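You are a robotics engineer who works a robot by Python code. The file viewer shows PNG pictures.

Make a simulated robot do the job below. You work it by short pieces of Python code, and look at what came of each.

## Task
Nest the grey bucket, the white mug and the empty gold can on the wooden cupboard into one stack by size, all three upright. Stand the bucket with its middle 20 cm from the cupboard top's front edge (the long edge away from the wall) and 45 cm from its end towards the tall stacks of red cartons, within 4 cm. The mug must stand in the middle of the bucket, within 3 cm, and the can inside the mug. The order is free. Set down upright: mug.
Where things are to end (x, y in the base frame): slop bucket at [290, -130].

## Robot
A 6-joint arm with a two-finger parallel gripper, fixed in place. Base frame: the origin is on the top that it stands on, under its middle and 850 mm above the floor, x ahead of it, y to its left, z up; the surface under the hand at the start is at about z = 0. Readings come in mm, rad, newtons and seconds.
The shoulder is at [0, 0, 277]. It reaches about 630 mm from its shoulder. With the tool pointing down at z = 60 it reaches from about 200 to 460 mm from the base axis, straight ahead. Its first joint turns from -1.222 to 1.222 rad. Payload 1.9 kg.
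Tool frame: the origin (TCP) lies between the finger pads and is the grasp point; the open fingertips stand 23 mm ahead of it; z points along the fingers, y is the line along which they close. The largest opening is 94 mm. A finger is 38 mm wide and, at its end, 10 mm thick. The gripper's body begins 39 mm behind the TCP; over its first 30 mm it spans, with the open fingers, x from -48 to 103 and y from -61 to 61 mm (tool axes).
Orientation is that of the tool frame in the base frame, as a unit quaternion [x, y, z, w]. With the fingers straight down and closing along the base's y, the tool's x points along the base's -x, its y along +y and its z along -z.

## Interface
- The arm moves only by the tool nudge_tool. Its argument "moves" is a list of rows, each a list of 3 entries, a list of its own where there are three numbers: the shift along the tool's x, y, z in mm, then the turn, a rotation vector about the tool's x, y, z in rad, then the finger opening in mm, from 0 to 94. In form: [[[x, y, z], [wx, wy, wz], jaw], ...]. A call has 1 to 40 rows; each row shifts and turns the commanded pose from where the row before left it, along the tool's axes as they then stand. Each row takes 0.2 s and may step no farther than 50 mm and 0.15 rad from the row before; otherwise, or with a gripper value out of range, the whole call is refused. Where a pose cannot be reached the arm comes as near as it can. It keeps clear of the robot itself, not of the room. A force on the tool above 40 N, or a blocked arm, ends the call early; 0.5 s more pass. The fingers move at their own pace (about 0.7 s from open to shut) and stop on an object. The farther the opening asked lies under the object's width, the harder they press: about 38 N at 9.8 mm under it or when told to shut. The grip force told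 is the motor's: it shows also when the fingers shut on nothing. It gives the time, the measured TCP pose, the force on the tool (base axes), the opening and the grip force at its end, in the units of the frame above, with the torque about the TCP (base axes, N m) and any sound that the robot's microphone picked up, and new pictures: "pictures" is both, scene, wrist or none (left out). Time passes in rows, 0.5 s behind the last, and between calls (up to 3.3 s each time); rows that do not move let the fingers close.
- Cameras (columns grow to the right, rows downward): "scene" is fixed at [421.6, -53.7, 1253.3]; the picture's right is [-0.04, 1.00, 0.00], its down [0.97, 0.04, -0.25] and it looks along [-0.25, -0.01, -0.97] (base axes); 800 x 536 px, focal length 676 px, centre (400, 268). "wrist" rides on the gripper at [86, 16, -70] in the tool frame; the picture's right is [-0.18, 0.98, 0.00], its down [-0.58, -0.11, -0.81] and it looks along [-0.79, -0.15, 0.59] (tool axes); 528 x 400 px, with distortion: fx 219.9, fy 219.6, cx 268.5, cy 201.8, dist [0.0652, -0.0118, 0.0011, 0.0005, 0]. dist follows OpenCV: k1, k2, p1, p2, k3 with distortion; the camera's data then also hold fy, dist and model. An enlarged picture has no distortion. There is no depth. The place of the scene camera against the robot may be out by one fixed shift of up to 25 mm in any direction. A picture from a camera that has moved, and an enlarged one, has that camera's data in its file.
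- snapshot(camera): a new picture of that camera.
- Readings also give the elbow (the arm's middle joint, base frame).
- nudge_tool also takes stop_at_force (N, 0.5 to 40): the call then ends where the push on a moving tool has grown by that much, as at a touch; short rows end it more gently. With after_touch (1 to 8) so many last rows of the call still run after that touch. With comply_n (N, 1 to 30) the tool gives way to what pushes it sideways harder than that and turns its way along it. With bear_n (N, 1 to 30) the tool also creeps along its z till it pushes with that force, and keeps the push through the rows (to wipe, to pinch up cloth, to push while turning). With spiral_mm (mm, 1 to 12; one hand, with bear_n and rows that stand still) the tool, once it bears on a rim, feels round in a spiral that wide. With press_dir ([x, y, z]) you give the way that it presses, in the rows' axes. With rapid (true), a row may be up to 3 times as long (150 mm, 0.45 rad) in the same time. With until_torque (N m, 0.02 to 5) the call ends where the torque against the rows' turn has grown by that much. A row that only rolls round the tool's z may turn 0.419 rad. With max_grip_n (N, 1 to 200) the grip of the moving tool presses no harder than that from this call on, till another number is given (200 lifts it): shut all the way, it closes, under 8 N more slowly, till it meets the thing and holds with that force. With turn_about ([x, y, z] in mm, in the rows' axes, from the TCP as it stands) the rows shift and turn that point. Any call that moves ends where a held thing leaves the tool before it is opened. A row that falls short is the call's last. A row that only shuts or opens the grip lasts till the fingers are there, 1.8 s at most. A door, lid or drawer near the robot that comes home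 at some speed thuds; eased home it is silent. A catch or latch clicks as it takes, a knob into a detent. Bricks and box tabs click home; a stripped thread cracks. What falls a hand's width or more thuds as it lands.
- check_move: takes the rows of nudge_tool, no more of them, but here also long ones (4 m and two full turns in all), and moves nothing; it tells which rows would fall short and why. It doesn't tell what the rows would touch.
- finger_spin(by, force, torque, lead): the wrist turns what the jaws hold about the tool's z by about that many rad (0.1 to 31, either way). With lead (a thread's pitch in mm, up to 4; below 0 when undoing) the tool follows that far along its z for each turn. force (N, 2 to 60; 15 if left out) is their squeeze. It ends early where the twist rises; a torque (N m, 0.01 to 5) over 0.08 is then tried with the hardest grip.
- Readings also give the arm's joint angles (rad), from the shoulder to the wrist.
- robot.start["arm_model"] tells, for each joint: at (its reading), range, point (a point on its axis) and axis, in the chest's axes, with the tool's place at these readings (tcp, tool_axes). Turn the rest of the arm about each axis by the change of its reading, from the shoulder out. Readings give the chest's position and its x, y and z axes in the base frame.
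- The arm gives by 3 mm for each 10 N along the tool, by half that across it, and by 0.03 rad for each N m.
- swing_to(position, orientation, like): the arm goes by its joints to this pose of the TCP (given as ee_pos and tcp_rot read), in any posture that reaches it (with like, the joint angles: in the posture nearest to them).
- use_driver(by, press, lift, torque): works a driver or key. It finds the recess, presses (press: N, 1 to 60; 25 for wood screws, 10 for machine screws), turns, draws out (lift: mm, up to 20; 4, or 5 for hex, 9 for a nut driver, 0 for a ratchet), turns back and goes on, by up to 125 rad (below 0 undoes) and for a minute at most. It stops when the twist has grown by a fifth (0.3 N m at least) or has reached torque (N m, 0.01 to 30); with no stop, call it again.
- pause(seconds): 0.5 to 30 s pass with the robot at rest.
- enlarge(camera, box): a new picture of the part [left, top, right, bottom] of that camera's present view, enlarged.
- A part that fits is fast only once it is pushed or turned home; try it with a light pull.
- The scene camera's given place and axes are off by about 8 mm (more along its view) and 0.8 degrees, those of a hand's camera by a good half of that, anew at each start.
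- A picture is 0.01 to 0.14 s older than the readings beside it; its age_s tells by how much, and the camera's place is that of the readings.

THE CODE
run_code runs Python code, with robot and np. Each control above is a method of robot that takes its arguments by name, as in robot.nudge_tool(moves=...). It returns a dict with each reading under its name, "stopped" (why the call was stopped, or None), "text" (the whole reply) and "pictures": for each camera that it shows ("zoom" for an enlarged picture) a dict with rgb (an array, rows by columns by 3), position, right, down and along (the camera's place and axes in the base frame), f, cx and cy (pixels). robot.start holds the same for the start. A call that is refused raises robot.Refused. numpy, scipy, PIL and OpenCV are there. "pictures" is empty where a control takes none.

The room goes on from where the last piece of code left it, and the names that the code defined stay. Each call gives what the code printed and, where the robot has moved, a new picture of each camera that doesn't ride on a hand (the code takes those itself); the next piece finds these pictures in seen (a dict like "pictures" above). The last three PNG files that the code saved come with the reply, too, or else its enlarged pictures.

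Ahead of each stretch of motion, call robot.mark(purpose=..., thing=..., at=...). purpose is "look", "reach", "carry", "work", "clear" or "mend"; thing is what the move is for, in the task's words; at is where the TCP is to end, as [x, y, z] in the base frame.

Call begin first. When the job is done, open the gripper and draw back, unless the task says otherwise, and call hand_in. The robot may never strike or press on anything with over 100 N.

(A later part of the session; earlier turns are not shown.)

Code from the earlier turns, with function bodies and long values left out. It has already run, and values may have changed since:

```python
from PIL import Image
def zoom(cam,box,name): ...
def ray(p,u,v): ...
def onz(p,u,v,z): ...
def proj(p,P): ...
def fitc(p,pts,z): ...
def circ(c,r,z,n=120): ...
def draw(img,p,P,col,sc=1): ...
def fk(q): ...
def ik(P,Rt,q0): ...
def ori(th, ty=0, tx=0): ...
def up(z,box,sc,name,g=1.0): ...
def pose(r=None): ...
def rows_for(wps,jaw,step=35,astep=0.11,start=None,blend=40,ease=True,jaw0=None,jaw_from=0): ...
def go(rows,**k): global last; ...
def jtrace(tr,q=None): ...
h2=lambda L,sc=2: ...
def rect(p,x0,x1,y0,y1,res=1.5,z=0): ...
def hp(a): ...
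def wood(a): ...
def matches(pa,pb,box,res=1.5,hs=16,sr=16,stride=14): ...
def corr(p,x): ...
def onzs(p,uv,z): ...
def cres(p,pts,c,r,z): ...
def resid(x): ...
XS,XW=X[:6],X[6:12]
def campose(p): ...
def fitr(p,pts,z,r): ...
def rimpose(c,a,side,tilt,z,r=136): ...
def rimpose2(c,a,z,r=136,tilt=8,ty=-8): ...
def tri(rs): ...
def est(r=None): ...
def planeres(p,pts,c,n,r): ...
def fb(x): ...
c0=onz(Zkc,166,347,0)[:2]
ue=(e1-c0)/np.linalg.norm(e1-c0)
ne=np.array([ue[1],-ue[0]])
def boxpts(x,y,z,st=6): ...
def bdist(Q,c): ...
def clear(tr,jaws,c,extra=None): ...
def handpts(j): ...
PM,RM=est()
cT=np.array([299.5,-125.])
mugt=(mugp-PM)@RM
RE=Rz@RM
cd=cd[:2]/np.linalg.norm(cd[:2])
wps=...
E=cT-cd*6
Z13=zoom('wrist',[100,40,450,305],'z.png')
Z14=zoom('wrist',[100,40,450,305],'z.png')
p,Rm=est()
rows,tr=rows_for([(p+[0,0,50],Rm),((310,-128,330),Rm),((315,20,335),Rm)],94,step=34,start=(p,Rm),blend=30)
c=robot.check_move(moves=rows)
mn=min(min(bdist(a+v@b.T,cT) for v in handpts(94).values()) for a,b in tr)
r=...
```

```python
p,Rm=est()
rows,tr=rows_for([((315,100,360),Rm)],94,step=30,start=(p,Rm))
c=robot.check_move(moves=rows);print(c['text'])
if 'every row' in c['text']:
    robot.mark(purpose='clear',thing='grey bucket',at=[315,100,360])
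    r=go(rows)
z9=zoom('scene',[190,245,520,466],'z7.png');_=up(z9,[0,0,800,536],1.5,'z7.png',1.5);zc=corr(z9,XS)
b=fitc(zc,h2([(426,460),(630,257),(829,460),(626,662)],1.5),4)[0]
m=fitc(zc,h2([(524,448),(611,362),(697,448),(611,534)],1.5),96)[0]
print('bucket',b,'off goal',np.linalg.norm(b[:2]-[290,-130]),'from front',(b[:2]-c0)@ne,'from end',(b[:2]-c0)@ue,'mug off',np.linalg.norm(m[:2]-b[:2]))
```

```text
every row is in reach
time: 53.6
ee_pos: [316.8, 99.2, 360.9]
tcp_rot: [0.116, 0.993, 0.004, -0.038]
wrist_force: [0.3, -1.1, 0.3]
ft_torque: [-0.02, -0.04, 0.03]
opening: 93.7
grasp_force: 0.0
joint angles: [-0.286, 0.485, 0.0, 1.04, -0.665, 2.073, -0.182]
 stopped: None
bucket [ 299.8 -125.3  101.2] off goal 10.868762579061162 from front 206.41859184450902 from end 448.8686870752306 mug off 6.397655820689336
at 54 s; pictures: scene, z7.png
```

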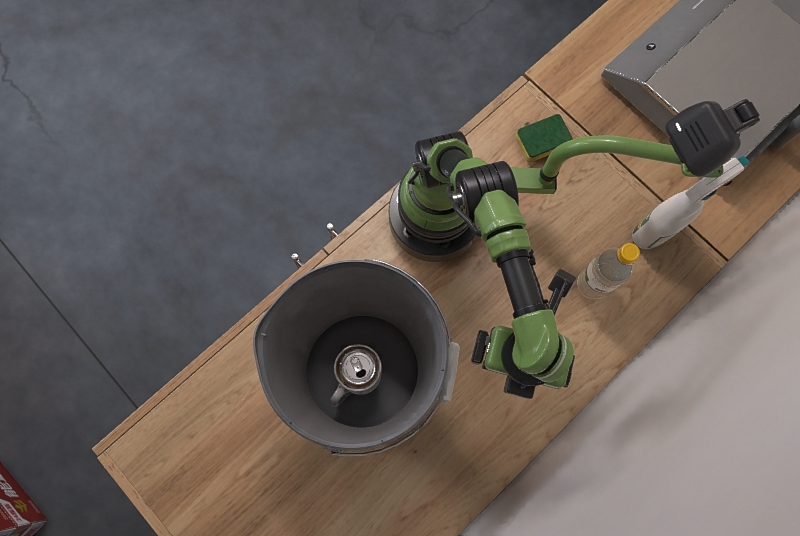

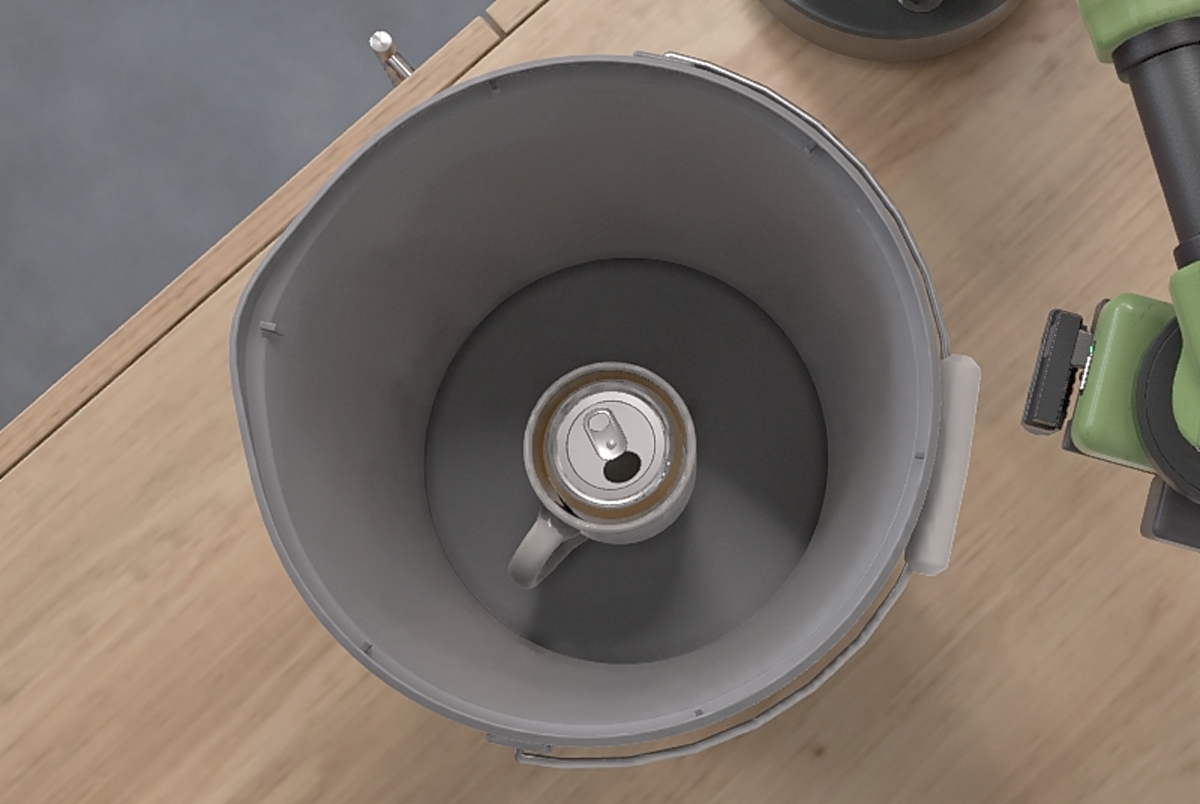

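Request:
hand_in()

```text
Handed in.
```

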